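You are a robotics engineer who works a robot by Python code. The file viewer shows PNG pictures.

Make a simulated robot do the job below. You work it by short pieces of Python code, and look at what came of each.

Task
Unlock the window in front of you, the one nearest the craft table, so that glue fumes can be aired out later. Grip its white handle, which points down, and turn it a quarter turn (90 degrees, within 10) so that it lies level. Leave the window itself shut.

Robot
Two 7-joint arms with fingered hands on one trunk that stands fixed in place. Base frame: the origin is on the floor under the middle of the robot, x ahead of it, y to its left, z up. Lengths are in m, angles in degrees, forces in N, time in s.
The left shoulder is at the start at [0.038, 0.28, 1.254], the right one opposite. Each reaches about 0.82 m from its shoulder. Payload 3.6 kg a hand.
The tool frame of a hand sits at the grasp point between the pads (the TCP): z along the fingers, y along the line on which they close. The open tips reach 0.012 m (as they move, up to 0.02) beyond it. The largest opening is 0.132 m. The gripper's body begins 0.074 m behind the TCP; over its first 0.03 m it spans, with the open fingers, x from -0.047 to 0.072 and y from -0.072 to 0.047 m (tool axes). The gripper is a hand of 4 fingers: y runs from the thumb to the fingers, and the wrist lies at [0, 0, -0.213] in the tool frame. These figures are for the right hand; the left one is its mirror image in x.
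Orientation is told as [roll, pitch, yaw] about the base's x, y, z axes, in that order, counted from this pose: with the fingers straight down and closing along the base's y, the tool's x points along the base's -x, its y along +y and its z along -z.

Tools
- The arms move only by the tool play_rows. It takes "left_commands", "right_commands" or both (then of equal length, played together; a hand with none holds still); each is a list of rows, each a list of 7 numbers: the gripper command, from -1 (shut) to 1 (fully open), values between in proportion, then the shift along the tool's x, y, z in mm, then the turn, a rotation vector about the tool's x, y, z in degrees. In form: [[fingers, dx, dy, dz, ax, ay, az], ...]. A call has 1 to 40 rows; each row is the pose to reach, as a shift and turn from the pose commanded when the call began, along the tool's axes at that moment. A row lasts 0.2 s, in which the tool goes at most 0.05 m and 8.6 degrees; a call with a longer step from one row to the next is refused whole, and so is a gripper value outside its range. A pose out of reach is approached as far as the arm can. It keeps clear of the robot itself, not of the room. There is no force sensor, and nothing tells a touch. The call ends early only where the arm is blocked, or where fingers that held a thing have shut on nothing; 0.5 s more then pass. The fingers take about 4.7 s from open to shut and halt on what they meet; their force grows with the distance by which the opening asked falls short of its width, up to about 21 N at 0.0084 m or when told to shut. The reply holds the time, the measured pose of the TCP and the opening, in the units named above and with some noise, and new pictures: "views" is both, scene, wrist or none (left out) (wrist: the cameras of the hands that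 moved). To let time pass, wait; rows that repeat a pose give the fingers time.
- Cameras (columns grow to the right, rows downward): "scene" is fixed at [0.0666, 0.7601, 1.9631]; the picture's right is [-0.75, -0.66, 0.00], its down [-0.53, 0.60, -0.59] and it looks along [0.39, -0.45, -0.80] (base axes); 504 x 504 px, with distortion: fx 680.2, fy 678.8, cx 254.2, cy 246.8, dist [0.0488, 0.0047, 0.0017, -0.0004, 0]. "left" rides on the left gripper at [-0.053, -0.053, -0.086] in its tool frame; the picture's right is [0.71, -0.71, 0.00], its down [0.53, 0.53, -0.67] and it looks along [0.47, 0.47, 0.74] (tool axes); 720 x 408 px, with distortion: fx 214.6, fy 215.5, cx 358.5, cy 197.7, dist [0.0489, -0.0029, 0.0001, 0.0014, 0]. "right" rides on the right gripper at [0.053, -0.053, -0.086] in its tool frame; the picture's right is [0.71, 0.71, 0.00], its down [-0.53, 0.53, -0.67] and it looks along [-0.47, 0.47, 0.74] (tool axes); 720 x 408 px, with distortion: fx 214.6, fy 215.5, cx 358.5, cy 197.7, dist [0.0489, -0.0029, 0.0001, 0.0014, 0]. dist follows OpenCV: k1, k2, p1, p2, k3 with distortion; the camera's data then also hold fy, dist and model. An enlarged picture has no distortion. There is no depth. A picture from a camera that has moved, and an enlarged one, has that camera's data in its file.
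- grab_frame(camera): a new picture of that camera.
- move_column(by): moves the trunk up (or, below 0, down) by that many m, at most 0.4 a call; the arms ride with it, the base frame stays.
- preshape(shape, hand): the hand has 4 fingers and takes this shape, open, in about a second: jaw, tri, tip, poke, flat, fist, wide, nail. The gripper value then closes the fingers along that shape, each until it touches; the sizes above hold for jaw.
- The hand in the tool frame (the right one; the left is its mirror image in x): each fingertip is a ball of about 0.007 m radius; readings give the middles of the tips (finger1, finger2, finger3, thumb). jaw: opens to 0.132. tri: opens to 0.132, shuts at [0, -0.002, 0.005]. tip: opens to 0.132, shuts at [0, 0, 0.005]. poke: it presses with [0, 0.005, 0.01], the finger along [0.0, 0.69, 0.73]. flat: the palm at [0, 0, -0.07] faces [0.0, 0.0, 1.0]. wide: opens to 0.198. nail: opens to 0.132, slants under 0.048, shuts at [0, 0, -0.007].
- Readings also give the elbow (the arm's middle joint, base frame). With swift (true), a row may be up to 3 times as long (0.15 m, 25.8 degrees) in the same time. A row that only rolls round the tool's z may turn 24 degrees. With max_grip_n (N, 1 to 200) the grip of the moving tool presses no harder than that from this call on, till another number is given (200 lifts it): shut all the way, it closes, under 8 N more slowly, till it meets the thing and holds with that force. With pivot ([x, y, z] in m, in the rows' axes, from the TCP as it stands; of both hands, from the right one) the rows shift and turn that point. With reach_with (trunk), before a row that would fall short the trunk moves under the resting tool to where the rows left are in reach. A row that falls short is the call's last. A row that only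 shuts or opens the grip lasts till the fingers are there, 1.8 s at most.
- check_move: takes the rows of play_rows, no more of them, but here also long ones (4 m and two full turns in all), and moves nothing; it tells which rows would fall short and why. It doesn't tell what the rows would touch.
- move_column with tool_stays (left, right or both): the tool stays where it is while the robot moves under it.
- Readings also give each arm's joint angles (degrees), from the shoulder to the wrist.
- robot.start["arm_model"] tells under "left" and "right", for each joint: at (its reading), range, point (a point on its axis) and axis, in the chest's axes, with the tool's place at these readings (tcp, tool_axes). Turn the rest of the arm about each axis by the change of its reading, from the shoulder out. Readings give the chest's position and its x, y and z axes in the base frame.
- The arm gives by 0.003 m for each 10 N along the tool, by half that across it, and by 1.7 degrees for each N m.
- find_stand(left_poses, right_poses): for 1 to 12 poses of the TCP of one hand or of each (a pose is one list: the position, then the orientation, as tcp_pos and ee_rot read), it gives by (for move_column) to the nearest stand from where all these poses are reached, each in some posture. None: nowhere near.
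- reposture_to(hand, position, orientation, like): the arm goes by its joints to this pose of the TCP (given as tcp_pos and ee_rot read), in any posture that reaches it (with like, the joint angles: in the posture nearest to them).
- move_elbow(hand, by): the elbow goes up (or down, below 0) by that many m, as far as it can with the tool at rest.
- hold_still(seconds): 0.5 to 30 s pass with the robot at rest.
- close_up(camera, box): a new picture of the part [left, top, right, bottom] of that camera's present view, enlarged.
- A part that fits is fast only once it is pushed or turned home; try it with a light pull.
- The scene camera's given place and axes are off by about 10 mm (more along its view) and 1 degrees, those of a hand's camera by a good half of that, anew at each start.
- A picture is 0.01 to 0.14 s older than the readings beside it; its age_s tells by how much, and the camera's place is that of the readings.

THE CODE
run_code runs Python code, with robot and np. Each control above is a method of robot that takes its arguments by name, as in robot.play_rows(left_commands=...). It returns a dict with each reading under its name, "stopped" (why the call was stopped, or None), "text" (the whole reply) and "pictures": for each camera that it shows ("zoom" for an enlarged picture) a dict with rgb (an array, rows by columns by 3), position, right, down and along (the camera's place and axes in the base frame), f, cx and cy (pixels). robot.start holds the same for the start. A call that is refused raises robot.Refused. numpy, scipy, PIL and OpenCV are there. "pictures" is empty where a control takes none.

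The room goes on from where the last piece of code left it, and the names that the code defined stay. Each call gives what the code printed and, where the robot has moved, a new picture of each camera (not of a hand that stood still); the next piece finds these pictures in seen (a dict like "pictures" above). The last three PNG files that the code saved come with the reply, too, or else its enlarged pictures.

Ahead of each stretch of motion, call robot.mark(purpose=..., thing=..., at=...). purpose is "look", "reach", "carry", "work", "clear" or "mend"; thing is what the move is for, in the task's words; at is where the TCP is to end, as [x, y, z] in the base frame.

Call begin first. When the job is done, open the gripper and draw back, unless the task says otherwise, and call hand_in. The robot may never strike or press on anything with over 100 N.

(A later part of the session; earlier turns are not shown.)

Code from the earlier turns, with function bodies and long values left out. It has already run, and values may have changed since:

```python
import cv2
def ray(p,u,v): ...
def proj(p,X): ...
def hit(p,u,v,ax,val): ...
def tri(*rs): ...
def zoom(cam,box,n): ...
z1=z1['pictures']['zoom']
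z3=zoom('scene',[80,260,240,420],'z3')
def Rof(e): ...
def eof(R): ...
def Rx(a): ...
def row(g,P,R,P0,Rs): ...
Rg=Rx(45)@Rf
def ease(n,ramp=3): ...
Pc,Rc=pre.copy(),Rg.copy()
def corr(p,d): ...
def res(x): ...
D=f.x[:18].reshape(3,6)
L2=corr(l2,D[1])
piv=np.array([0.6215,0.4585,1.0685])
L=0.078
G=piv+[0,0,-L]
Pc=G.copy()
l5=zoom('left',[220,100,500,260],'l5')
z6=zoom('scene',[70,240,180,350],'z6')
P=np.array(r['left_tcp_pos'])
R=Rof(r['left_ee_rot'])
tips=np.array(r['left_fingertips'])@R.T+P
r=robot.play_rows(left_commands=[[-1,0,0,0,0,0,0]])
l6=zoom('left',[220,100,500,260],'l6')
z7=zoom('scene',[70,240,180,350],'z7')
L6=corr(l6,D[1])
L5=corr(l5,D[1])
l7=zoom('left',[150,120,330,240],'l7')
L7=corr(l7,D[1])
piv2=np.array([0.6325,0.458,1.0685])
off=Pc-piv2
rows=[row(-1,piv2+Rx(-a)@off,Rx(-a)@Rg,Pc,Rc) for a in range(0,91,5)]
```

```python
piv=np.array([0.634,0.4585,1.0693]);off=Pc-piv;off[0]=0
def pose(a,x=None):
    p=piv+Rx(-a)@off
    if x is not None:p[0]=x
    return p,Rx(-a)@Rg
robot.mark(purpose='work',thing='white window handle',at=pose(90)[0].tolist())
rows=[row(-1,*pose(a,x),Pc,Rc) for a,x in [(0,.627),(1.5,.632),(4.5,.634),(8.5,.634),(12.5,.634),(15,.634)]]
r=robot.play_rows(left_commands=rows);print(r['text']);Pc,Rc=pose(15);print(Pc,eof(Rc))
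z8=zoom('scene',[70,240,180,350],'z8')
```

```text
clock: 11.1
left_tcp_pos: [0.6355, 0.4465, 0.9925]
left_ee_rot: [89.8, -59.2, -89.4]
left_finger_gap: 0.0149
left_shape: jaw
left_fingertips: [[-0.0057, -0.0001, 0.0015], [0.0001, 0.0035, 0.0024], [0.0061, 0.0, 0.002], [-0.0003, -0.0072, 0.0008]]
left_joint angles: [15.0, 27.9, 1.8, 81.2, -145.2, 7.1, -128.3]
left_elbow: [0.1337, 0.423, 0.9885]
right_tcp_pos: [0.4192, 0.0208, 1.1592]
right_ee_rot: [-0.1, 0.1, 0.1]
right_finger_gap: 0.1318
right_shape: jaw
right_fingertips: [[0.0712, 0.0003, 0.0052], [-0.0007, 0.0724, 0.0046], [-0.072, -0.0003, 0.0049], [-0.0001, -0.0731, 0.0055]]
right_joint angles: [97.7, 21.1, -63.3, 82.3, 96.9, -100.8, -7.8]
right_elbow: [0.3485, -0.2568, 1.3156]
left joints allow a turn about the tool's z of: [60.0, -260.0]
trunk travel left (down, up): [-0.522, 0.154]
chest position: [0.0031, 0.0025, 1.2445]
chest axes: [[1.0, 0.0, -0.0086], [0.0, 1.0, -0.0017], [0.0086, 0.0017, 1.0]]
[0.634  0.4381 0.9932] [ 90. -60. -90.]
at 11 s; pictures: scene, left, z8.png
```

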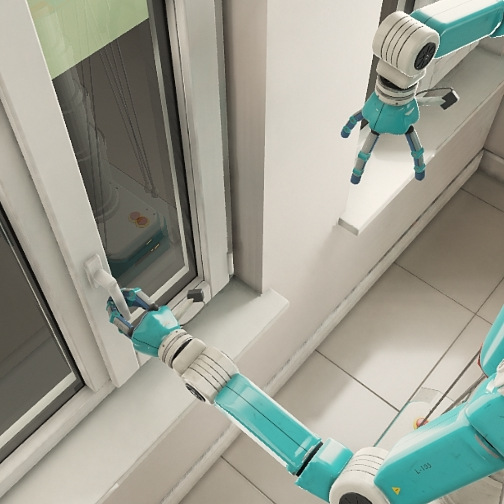

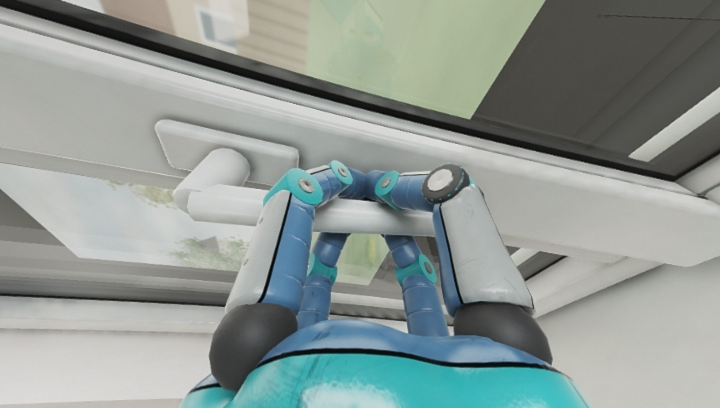

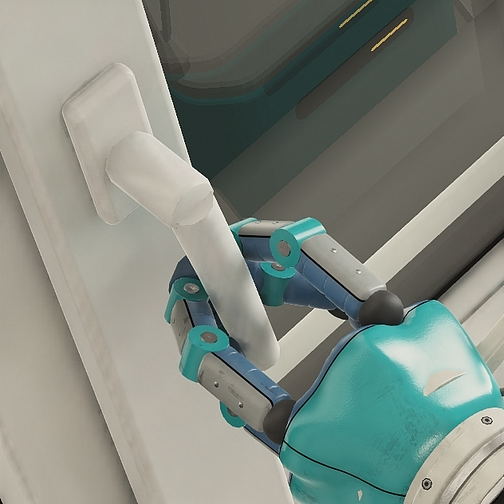

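```python
def ang(p,a,b,x=0.622):
    A=hit(p,*a,0,x);B=hit(p,*b,0,x);d=B-A;return np.degrees(np.arctan2(-d[1],-d[2])),A,B
print(ang(corr(z1,D[0]),(260,300),(307,460)))
print(ang(corr(z8,D[0]),(197,222),(256,352)))
print(ang(corr(seen['left'],D[1]),(200,203),(410,222)))
```

```text
(np.float64(-0.8344493374828292), array([0.622 , 0.4578, 1.0502]), array([0.622 , 0.4592, 0.9509]))
(np.float64(4.129587019204684), array([0.622 , 0.455 , 1.0499]), array([0.622 , 0.4478, 0.9511]))
(np.float64(6.532153037292053), array([0.622 , 0.4623, 1.0704]), array([0.622 , 0.4506, 0.9685]))
at 11 s; pictures: none, as the robot has not moved
```

```python
piv[0]=0.636
rows=[row(-1,*pose(a),Pc,Rc) for a in (17.5,21,24,26)]
r=robot.play_rows(left_commands=rows);print(r['text']);Pc,Rc=pose(26);print(Pc,eof(Rc))
z9=zoom('scene',[70,240,180,350],'z9')
```

```text
clock: 12.3
left_tcp_pos: [0.6346, 0.4314, 0.9952]
left_ee_rot: [89.9, -69.9, -89.5]
left_finger_gap: 0.0144
left_shape: jaw
left_fingertips: [[-0.0057, -0.0001, 0.0015], [0.0001, 0.0035, 0.0024], [0.0061, 0.0, 0.002], [-0.0003, -0.0072, 0.0008]]
left_joint angles: [15.2, 23.0, 5.6, 82.9, -140.4, 10.2, -127.9]
left_elbow: [0.1333, 0.4014, 0.9782]
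right_tcp_pos: [0.4189, 0.0209, 1.1589]
right_ee_rot: [-0.1, 0.1, 0.1]
right_finger_gap: 0.1318
right_shape: jaw
right_fingertips: [[0.0712, 0.0003, 0.0052], [-0.0007, 0.0724, 0.0046], [-0.072, -0.0003, 0.0049], [-0.0001, -0.0731, 0.0055]]
right_joint angles: [97.7, 21.1, -63.3, 82.4, 96.9, -100.8, -7.8]
right_elbow: [0.3485, -0.2568, 1.3156]
left joints allow a turn about the tool's z of: [70.0, -190.0]
trunk travel left (down, up): [-0.522, 0.154]
chest position: [0.0028, 0.0028, 1.2443]
chest axes: [[1.0, 0.0, -0.0084], [0.0, 1.0, -0.0019], [0.0084, 0.0019, 1.0]]
[0.636  0.424  0.9985] [ 90. -71. -90.]
at 12 s; pictures: scene, left, z9.png
```

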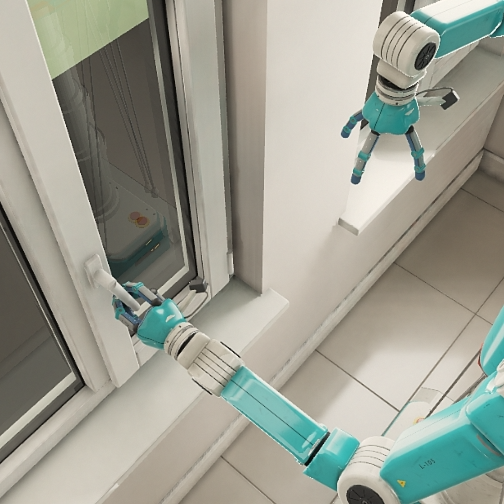

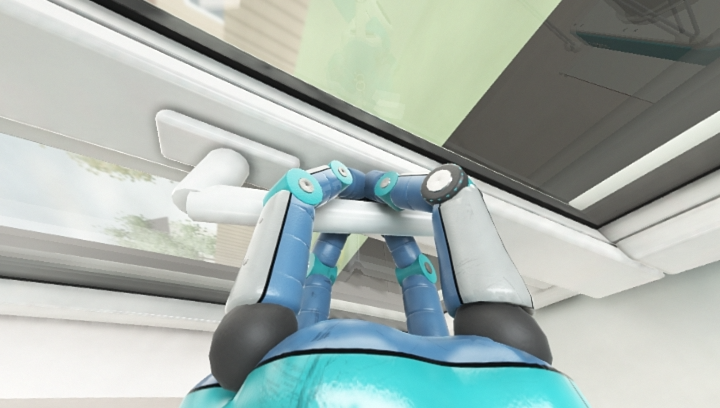

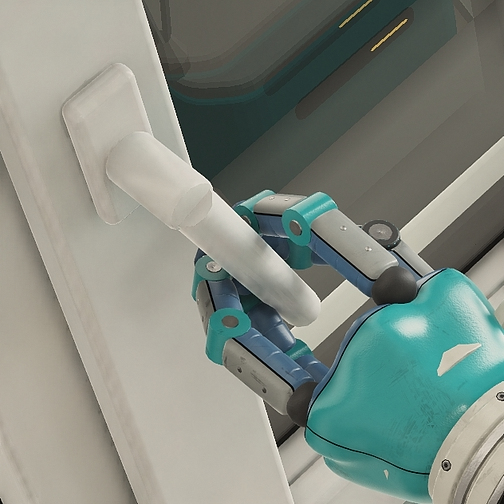

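```python
print(ang(corr(z9,D[0]),(200,220),(303,308))[0])
piv[0]=0.638
rows=[row(-1,*pose(26+(95-26)*t),Pc,Rc) for t in ease(16,2)]
c=robot.check_move(left_commands=rows)['text'];print(c)
if c.startswith('every row'):
    r=robot.play_rows(left_commands=rows);print(r['text']);Pc,Rc=pose(95);print(Pc,eof(Rc))
    z10=zoom('scene',[70,210,180,320],'z10');z11=zoom('scene',[80,260,240,420],'z11');l8=zoom('left',[150,120,480,290],'l8')
```

```text
17.25318485276914
every row is in reach
left fingertips at the last pose, as now bent (base frame): [[0.639, 0.383, 1.081], [0.64, 0.381, 1.074], [0.64, 0.374, 1.073], [0.638, 0.374, 1.082]]
clock: 16.0
left_tcp_pos: [0.6388, 0.3817, 1.068]
left_ee_rot: [-89.9, -40.4, 89.9]
left_finger_gap: 0.0185
left_shape: jaw
left_fingertips: [[-0.0117, -0.0003, 0.0014], [-0.0002, 0.0051, 0.0024], [0.01, 0.0005, 0.0043], [0.0005, -0.0128, 0.0017]]
left_joint angles: [27.4, -7.0, 35.3, 97.1, -144.8, 38.9, -89.0]
left_elbow: [0.1849, 0.2456, 0.9771]
right_tcp_pos: [0.4198, 0.0217, 1.1591]
right_ee_rot: [-0.1, 0.1, 0.1]
right_finger_gap: 0.1318
right_shape: jaw
right_fingertips: [[0.0712, 0.0003, 0.0052], [-0.0007, 0.0724, 0.0046], [-0.072, -0.0003, 0.0049], [-0.0001, -0.0731, 0.0055]]
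right_joint angles: [97.7, 21.1, -63.3, 82.4, 96.9, -100.8, -7.7]
right_elbow: [0.3488, -0.2538, 1.3173]
left joints allow a turn about the tool's z of: [130.0, -10.0]
trunk travel left (down, up): [-0.522, 0.154]
chest position: [0.0042, 0.0014, 1.2447]
chest axes: [[1.0, 0.0001, -0.0095], [-0.0001, 1.0, -0.0012], [0.0095, 0.0012, 1.0]]
[0.638  0.38   1.0762] [-90. -40.  90.]
at 18 s; pictures: scene, left, z10.png, z11.png, l8.png
```

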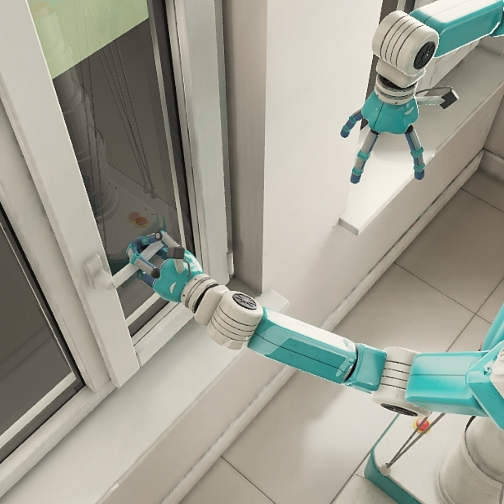

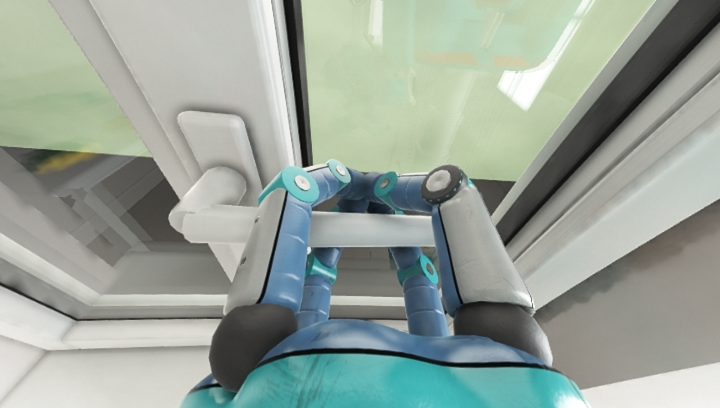

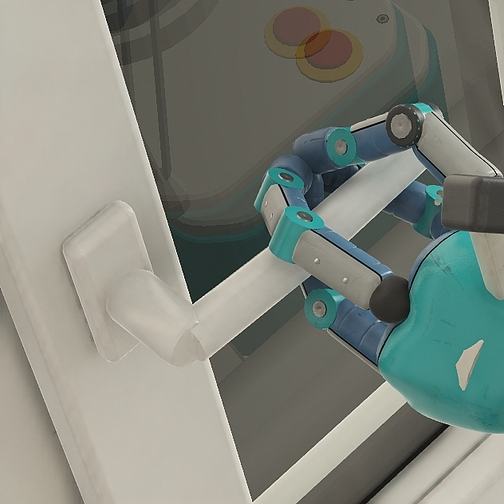

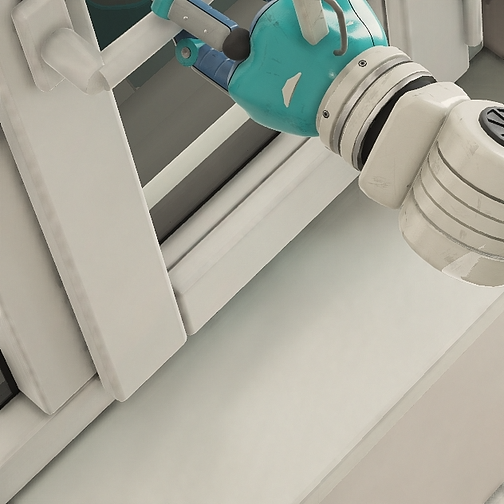

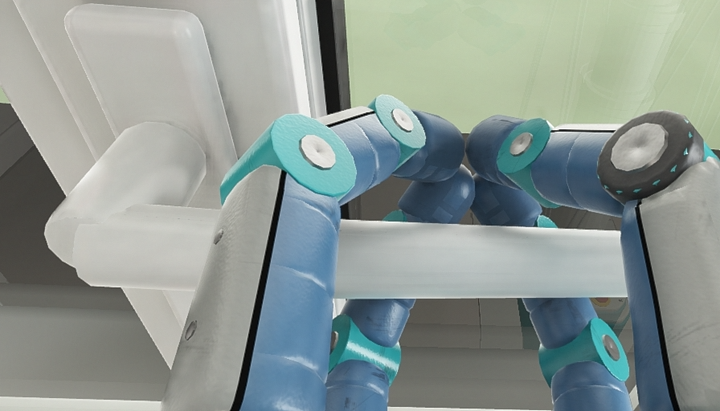

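```python
print(ang(corr(z10,D[0]),(215,322),(405,164)))
print(ang(corr(l8,D[1]),(170,247),(615,264)))
def shift(a,b,box):
    ga=cv2.cvtColor(a['rgb'],cv2.COLOR_RGB2GRAY);gb=cv2.cvtColor(b['rgb'],cv2.COLOR_RGB2GRAY)
    t=ga[box[1]:box[3],box[0]:box[2]];m=cv2.matchTemplate(gb,t,cv2.TM_CCOEFF_NORMED);_,v,_,l=cv2.minMaxLoc(m)
    return l[0]-b['cx']-(box[0]-a['cx']),l[1]-b['cy']-(box[1]-a['cy']),v
print(shift(z6,z10,(40,50,135,125)),shift(z6,z7,(40,50,135,125)),shift(z3,z11,(105,340,200,410)))
print(proj(z10,np.array([[0.658,.458,1.1],[0.657,.458,1.1]])))
```

```text
(np.float64(88.91718079360315), array([0.622 , 0.4441, 1.0612]), array([0.622 , 0.3522, 1.0594]))
(np.float64(91.30723400340689), array([0.622 , 0.4416, 1.063 ]), array([0.622 , 0.3427, 1.0652]))
(2.8999999999999773, 2.600000000000005, 0.8521178364753723) (3.0, 2.0, 0.9649248719215393) (2.0, 1.0, 0.944020688533783)
[[120.3782 216.0359]
 [122.322  217.6123]]
at 18 s; pictures: none, as the robot has not moved
```

```python
Pe,Re=pose(90);out=Pe+[-0.13,0,0]
robot.mark(purpose='clear',thing='white window handle',at=out.tolist())
rows=[row(-0.8,Pe,Re,Pc,Rc),row(0.15,Pe,Re,Pc,Rc)]
r=robot.play_rows(left_commands=rows);print(r['text']);Pc,Rc=Pe,Re
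z12=zoom('scene',[70,210,180,320],'z12');print(shift(z6,z12,(40,50,135,125)))
```

```text
clock: 20.4
left_tcp_pos: [0.638, 0.3773, 1.0698]
left_ee_rot: [-90.2, -45.0, 90.0]
left_finger_gap: 0.0777
left_shape: jaw
left_fingertips: [[-0.0457, 0.0011, 0.0055], [-0.0005, 0.0454, 0.0045], [0.0462, -0.0004, 0.0049], [-0.0009, -0.0449, 0.0048]]
left_joint angles: [26.7, -6.0, 33.5, 96.9, -145.2, 37.8, -91.4]
left_elbow: [0.1813, 0.2527, 0.975]
right_tcp_pos: [0.4192, 0.0216, 1.1589]
right_ee_rot: [0.0, 0.1, 0.1]
right_finger_gap: 0.1318
right_shape: jaw
right_fingertips: [[0.0712, 0.0003, 0.0052], [-0.0007, 0.0724, 0.0046], [-0.072, -0.0003, 0.0049], [-0.0001, -0.0731, 0.0055]]
right_joint angles: [97.7, 21.1, -63.3, 82.2, 96.8, -100.8, -7.8]
right_elbow: [0.3506, -0.2558, 1.3164]
left joints allow a turn about the tool's z of: [130.0, -20.0]
trunk travel left (down, up): [-0.522, 0.154]
chest position: [0.0019, -0.0, 1.2445]
chest axes: [[1.0, 0.0001, -0.0079], [-0.0001, 1.0, 0.0], [0.0079, 0.0, 1.0]]
(4.899999999999977, 3.600000000000005, 0.8154928088188171)
at 20 s; pictures: scene, left, z12.png
```

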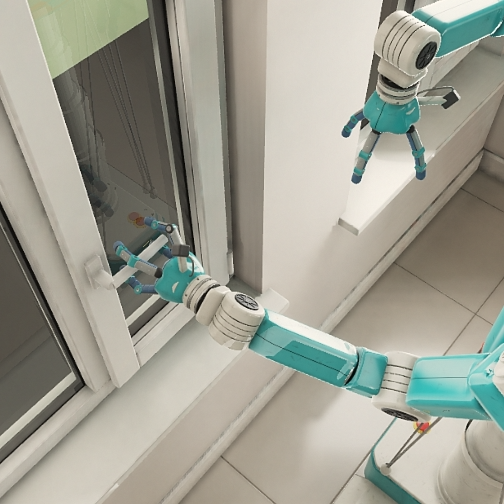

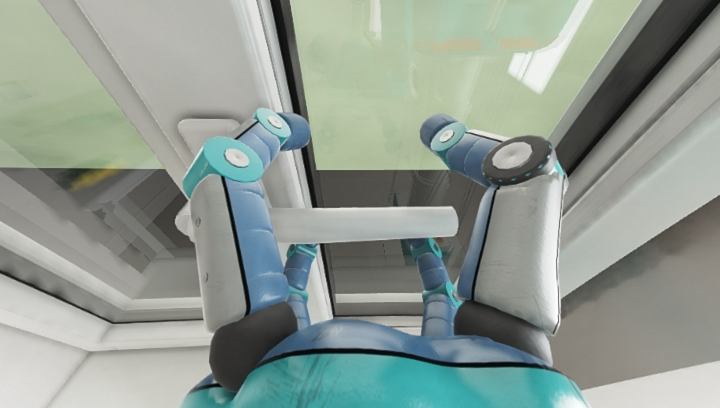

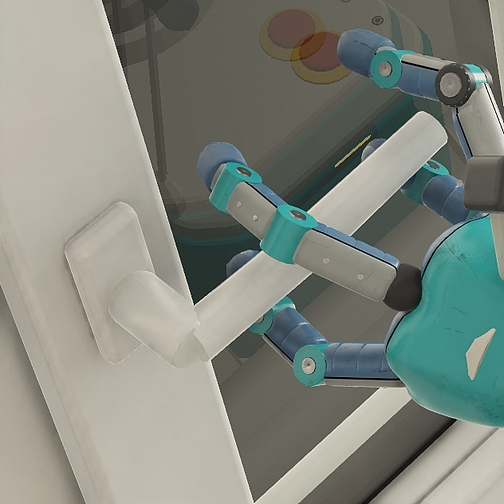

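```python
rows=[row(0.15+0.85*t,Pc+(out-Pc)*t,Rc,Pc,Rc) for t in ease(9,2)]
c=robot.check_move(left_commands=rows)['text'];print(c)
if c.startswith('every row'):
    r=robot.play_rows(left_commands=rows);print(r['text']);Pc=out.copy()
    z13=zoom('scene',[70,210,180,320],'z13');z14=zoom('scene',[80,260,240,420],'z14');l9=zoom('left',[220,50,450,170],'l9')
    print(shift(z6,z13,(40,50,135,125)),shift(z3,z14,(105,340,200,410)))
```

```text
every row is in reach
left fingertips at the last pose, as now bent (base frame): [[0.513, 0.411, 1.103], [0.513, 0.41, 1.038], [0.513, 0.346, 1.038], [0.513, 0.347, 1.102]]
clock: 22.6
left_tcp_pos: [0.5079, 0.3789, 1.0704]
left_ee_rot: [-90.2, -45.0, 89.9]
left_finger_gap: 0.1321
left_shape: jaw
left_fingertips: [[-0.0724, -0.0001, 0.0044], [0.0009, 0.0734, 0.0063], [0.0736, 0.0002, 0.0054], [0.0005, -0.0731, 0.0061]]
left_joint angles: [7.4, -11.9, 30.8, 123.3, -141.3, 47.2, -88.6]
left_elbow: [0.0833, 0.231, 0.9424]
right_tcp_pos: [0.4189, 0.0216, 1.1592]
right_ee_rot: [0.0, 0.1, 0.1]
right_finger_gap: 0.1318
right_shape: jaw
right_fingertips: [[0.0712, 0.0003, 0.0052], [-0.0007, 0.0724, 0.0046], [-0.072, -0.0003, 0.0049], [-0.0001, -0.0731, 0.0055]]
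right_joint angles: [97.7, 21.0, -63.3, 82.2, 96.8, -100.8, -7.8]
right_elbow: [0.3494, -0.2543, 1.3184]
left joints allow a turn about the tool's z of: [130.0, 0.0]
trunk travel left (down, up): [-0.522, 0.154]
chest position: [0.0017, -0.0, 1.2448]
chest axes: [[1.0, 0.0, -0.0077], [0.0, 1.0, 0.0], [0.0077, 0.0, 1.0]]
(4.899999999999977, 3.600000000000005, 0.937483549118042) (3.0, 2.0, 0.911597728729248)
at 23 s; pictures: scene, left, z13.png, z14.png, l9.png
```

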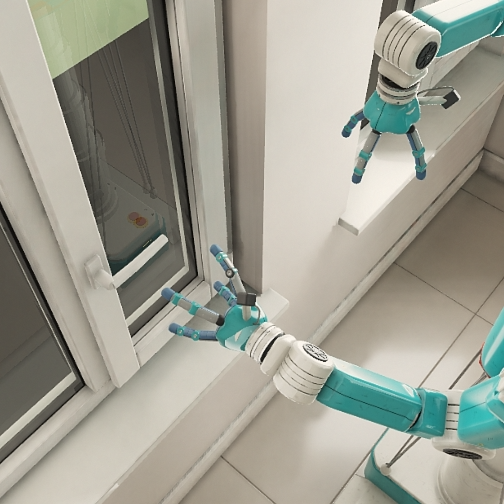

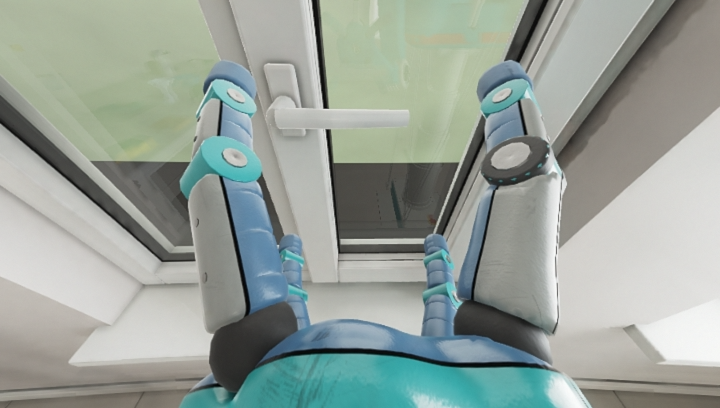

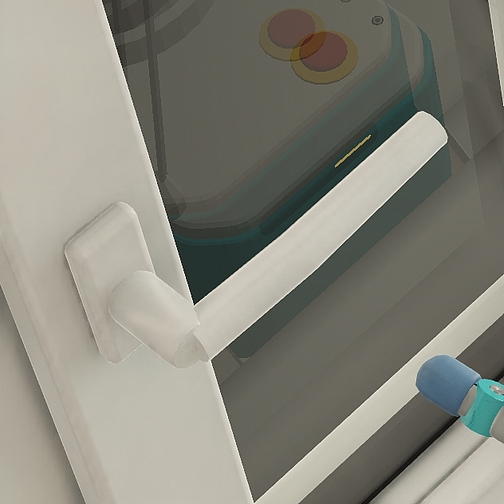

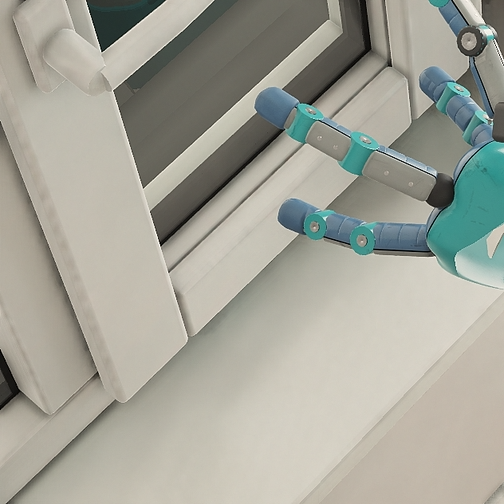

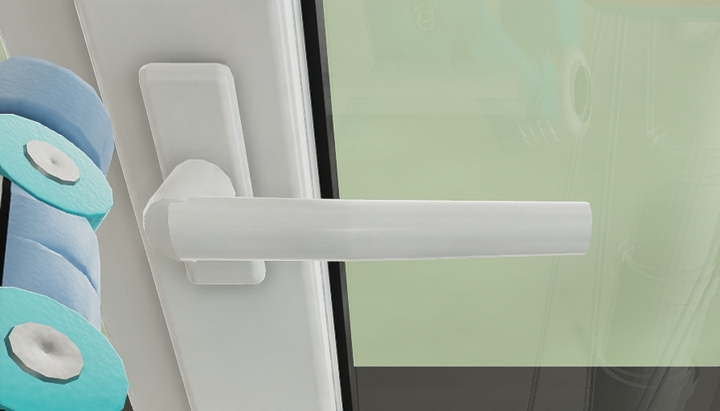

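```python
print(ang(corr(z13,D[0]),(215,323),(431,126),0.619))
print(ang(corr(l9,D[1]),(185,229),(585,228),0.619))
print(tri(ray(corr(z13,D[0]),431,126),ray(corr(l9,D[1]),586,228)))
```

```text
(np.float64(93.81535438752258), array([0.619 , 0.4458, 1.0655]), array([0.619 , 0.34  , 1.0726]))
(np.float64(90.35558535271919), array([0.619 , 0.4531, 1.0667]), array([0.619 , 0.3367, 1.0674]))
(array([0.6236, 0.3359, 1.0653]), [np.float64(0.0006231597724603587), np.float64(0.0006231597724602972)])
at 23 s; pictures: none, as the robot has not moved
```

Request:
hand_in()

```text
Handed in.
```

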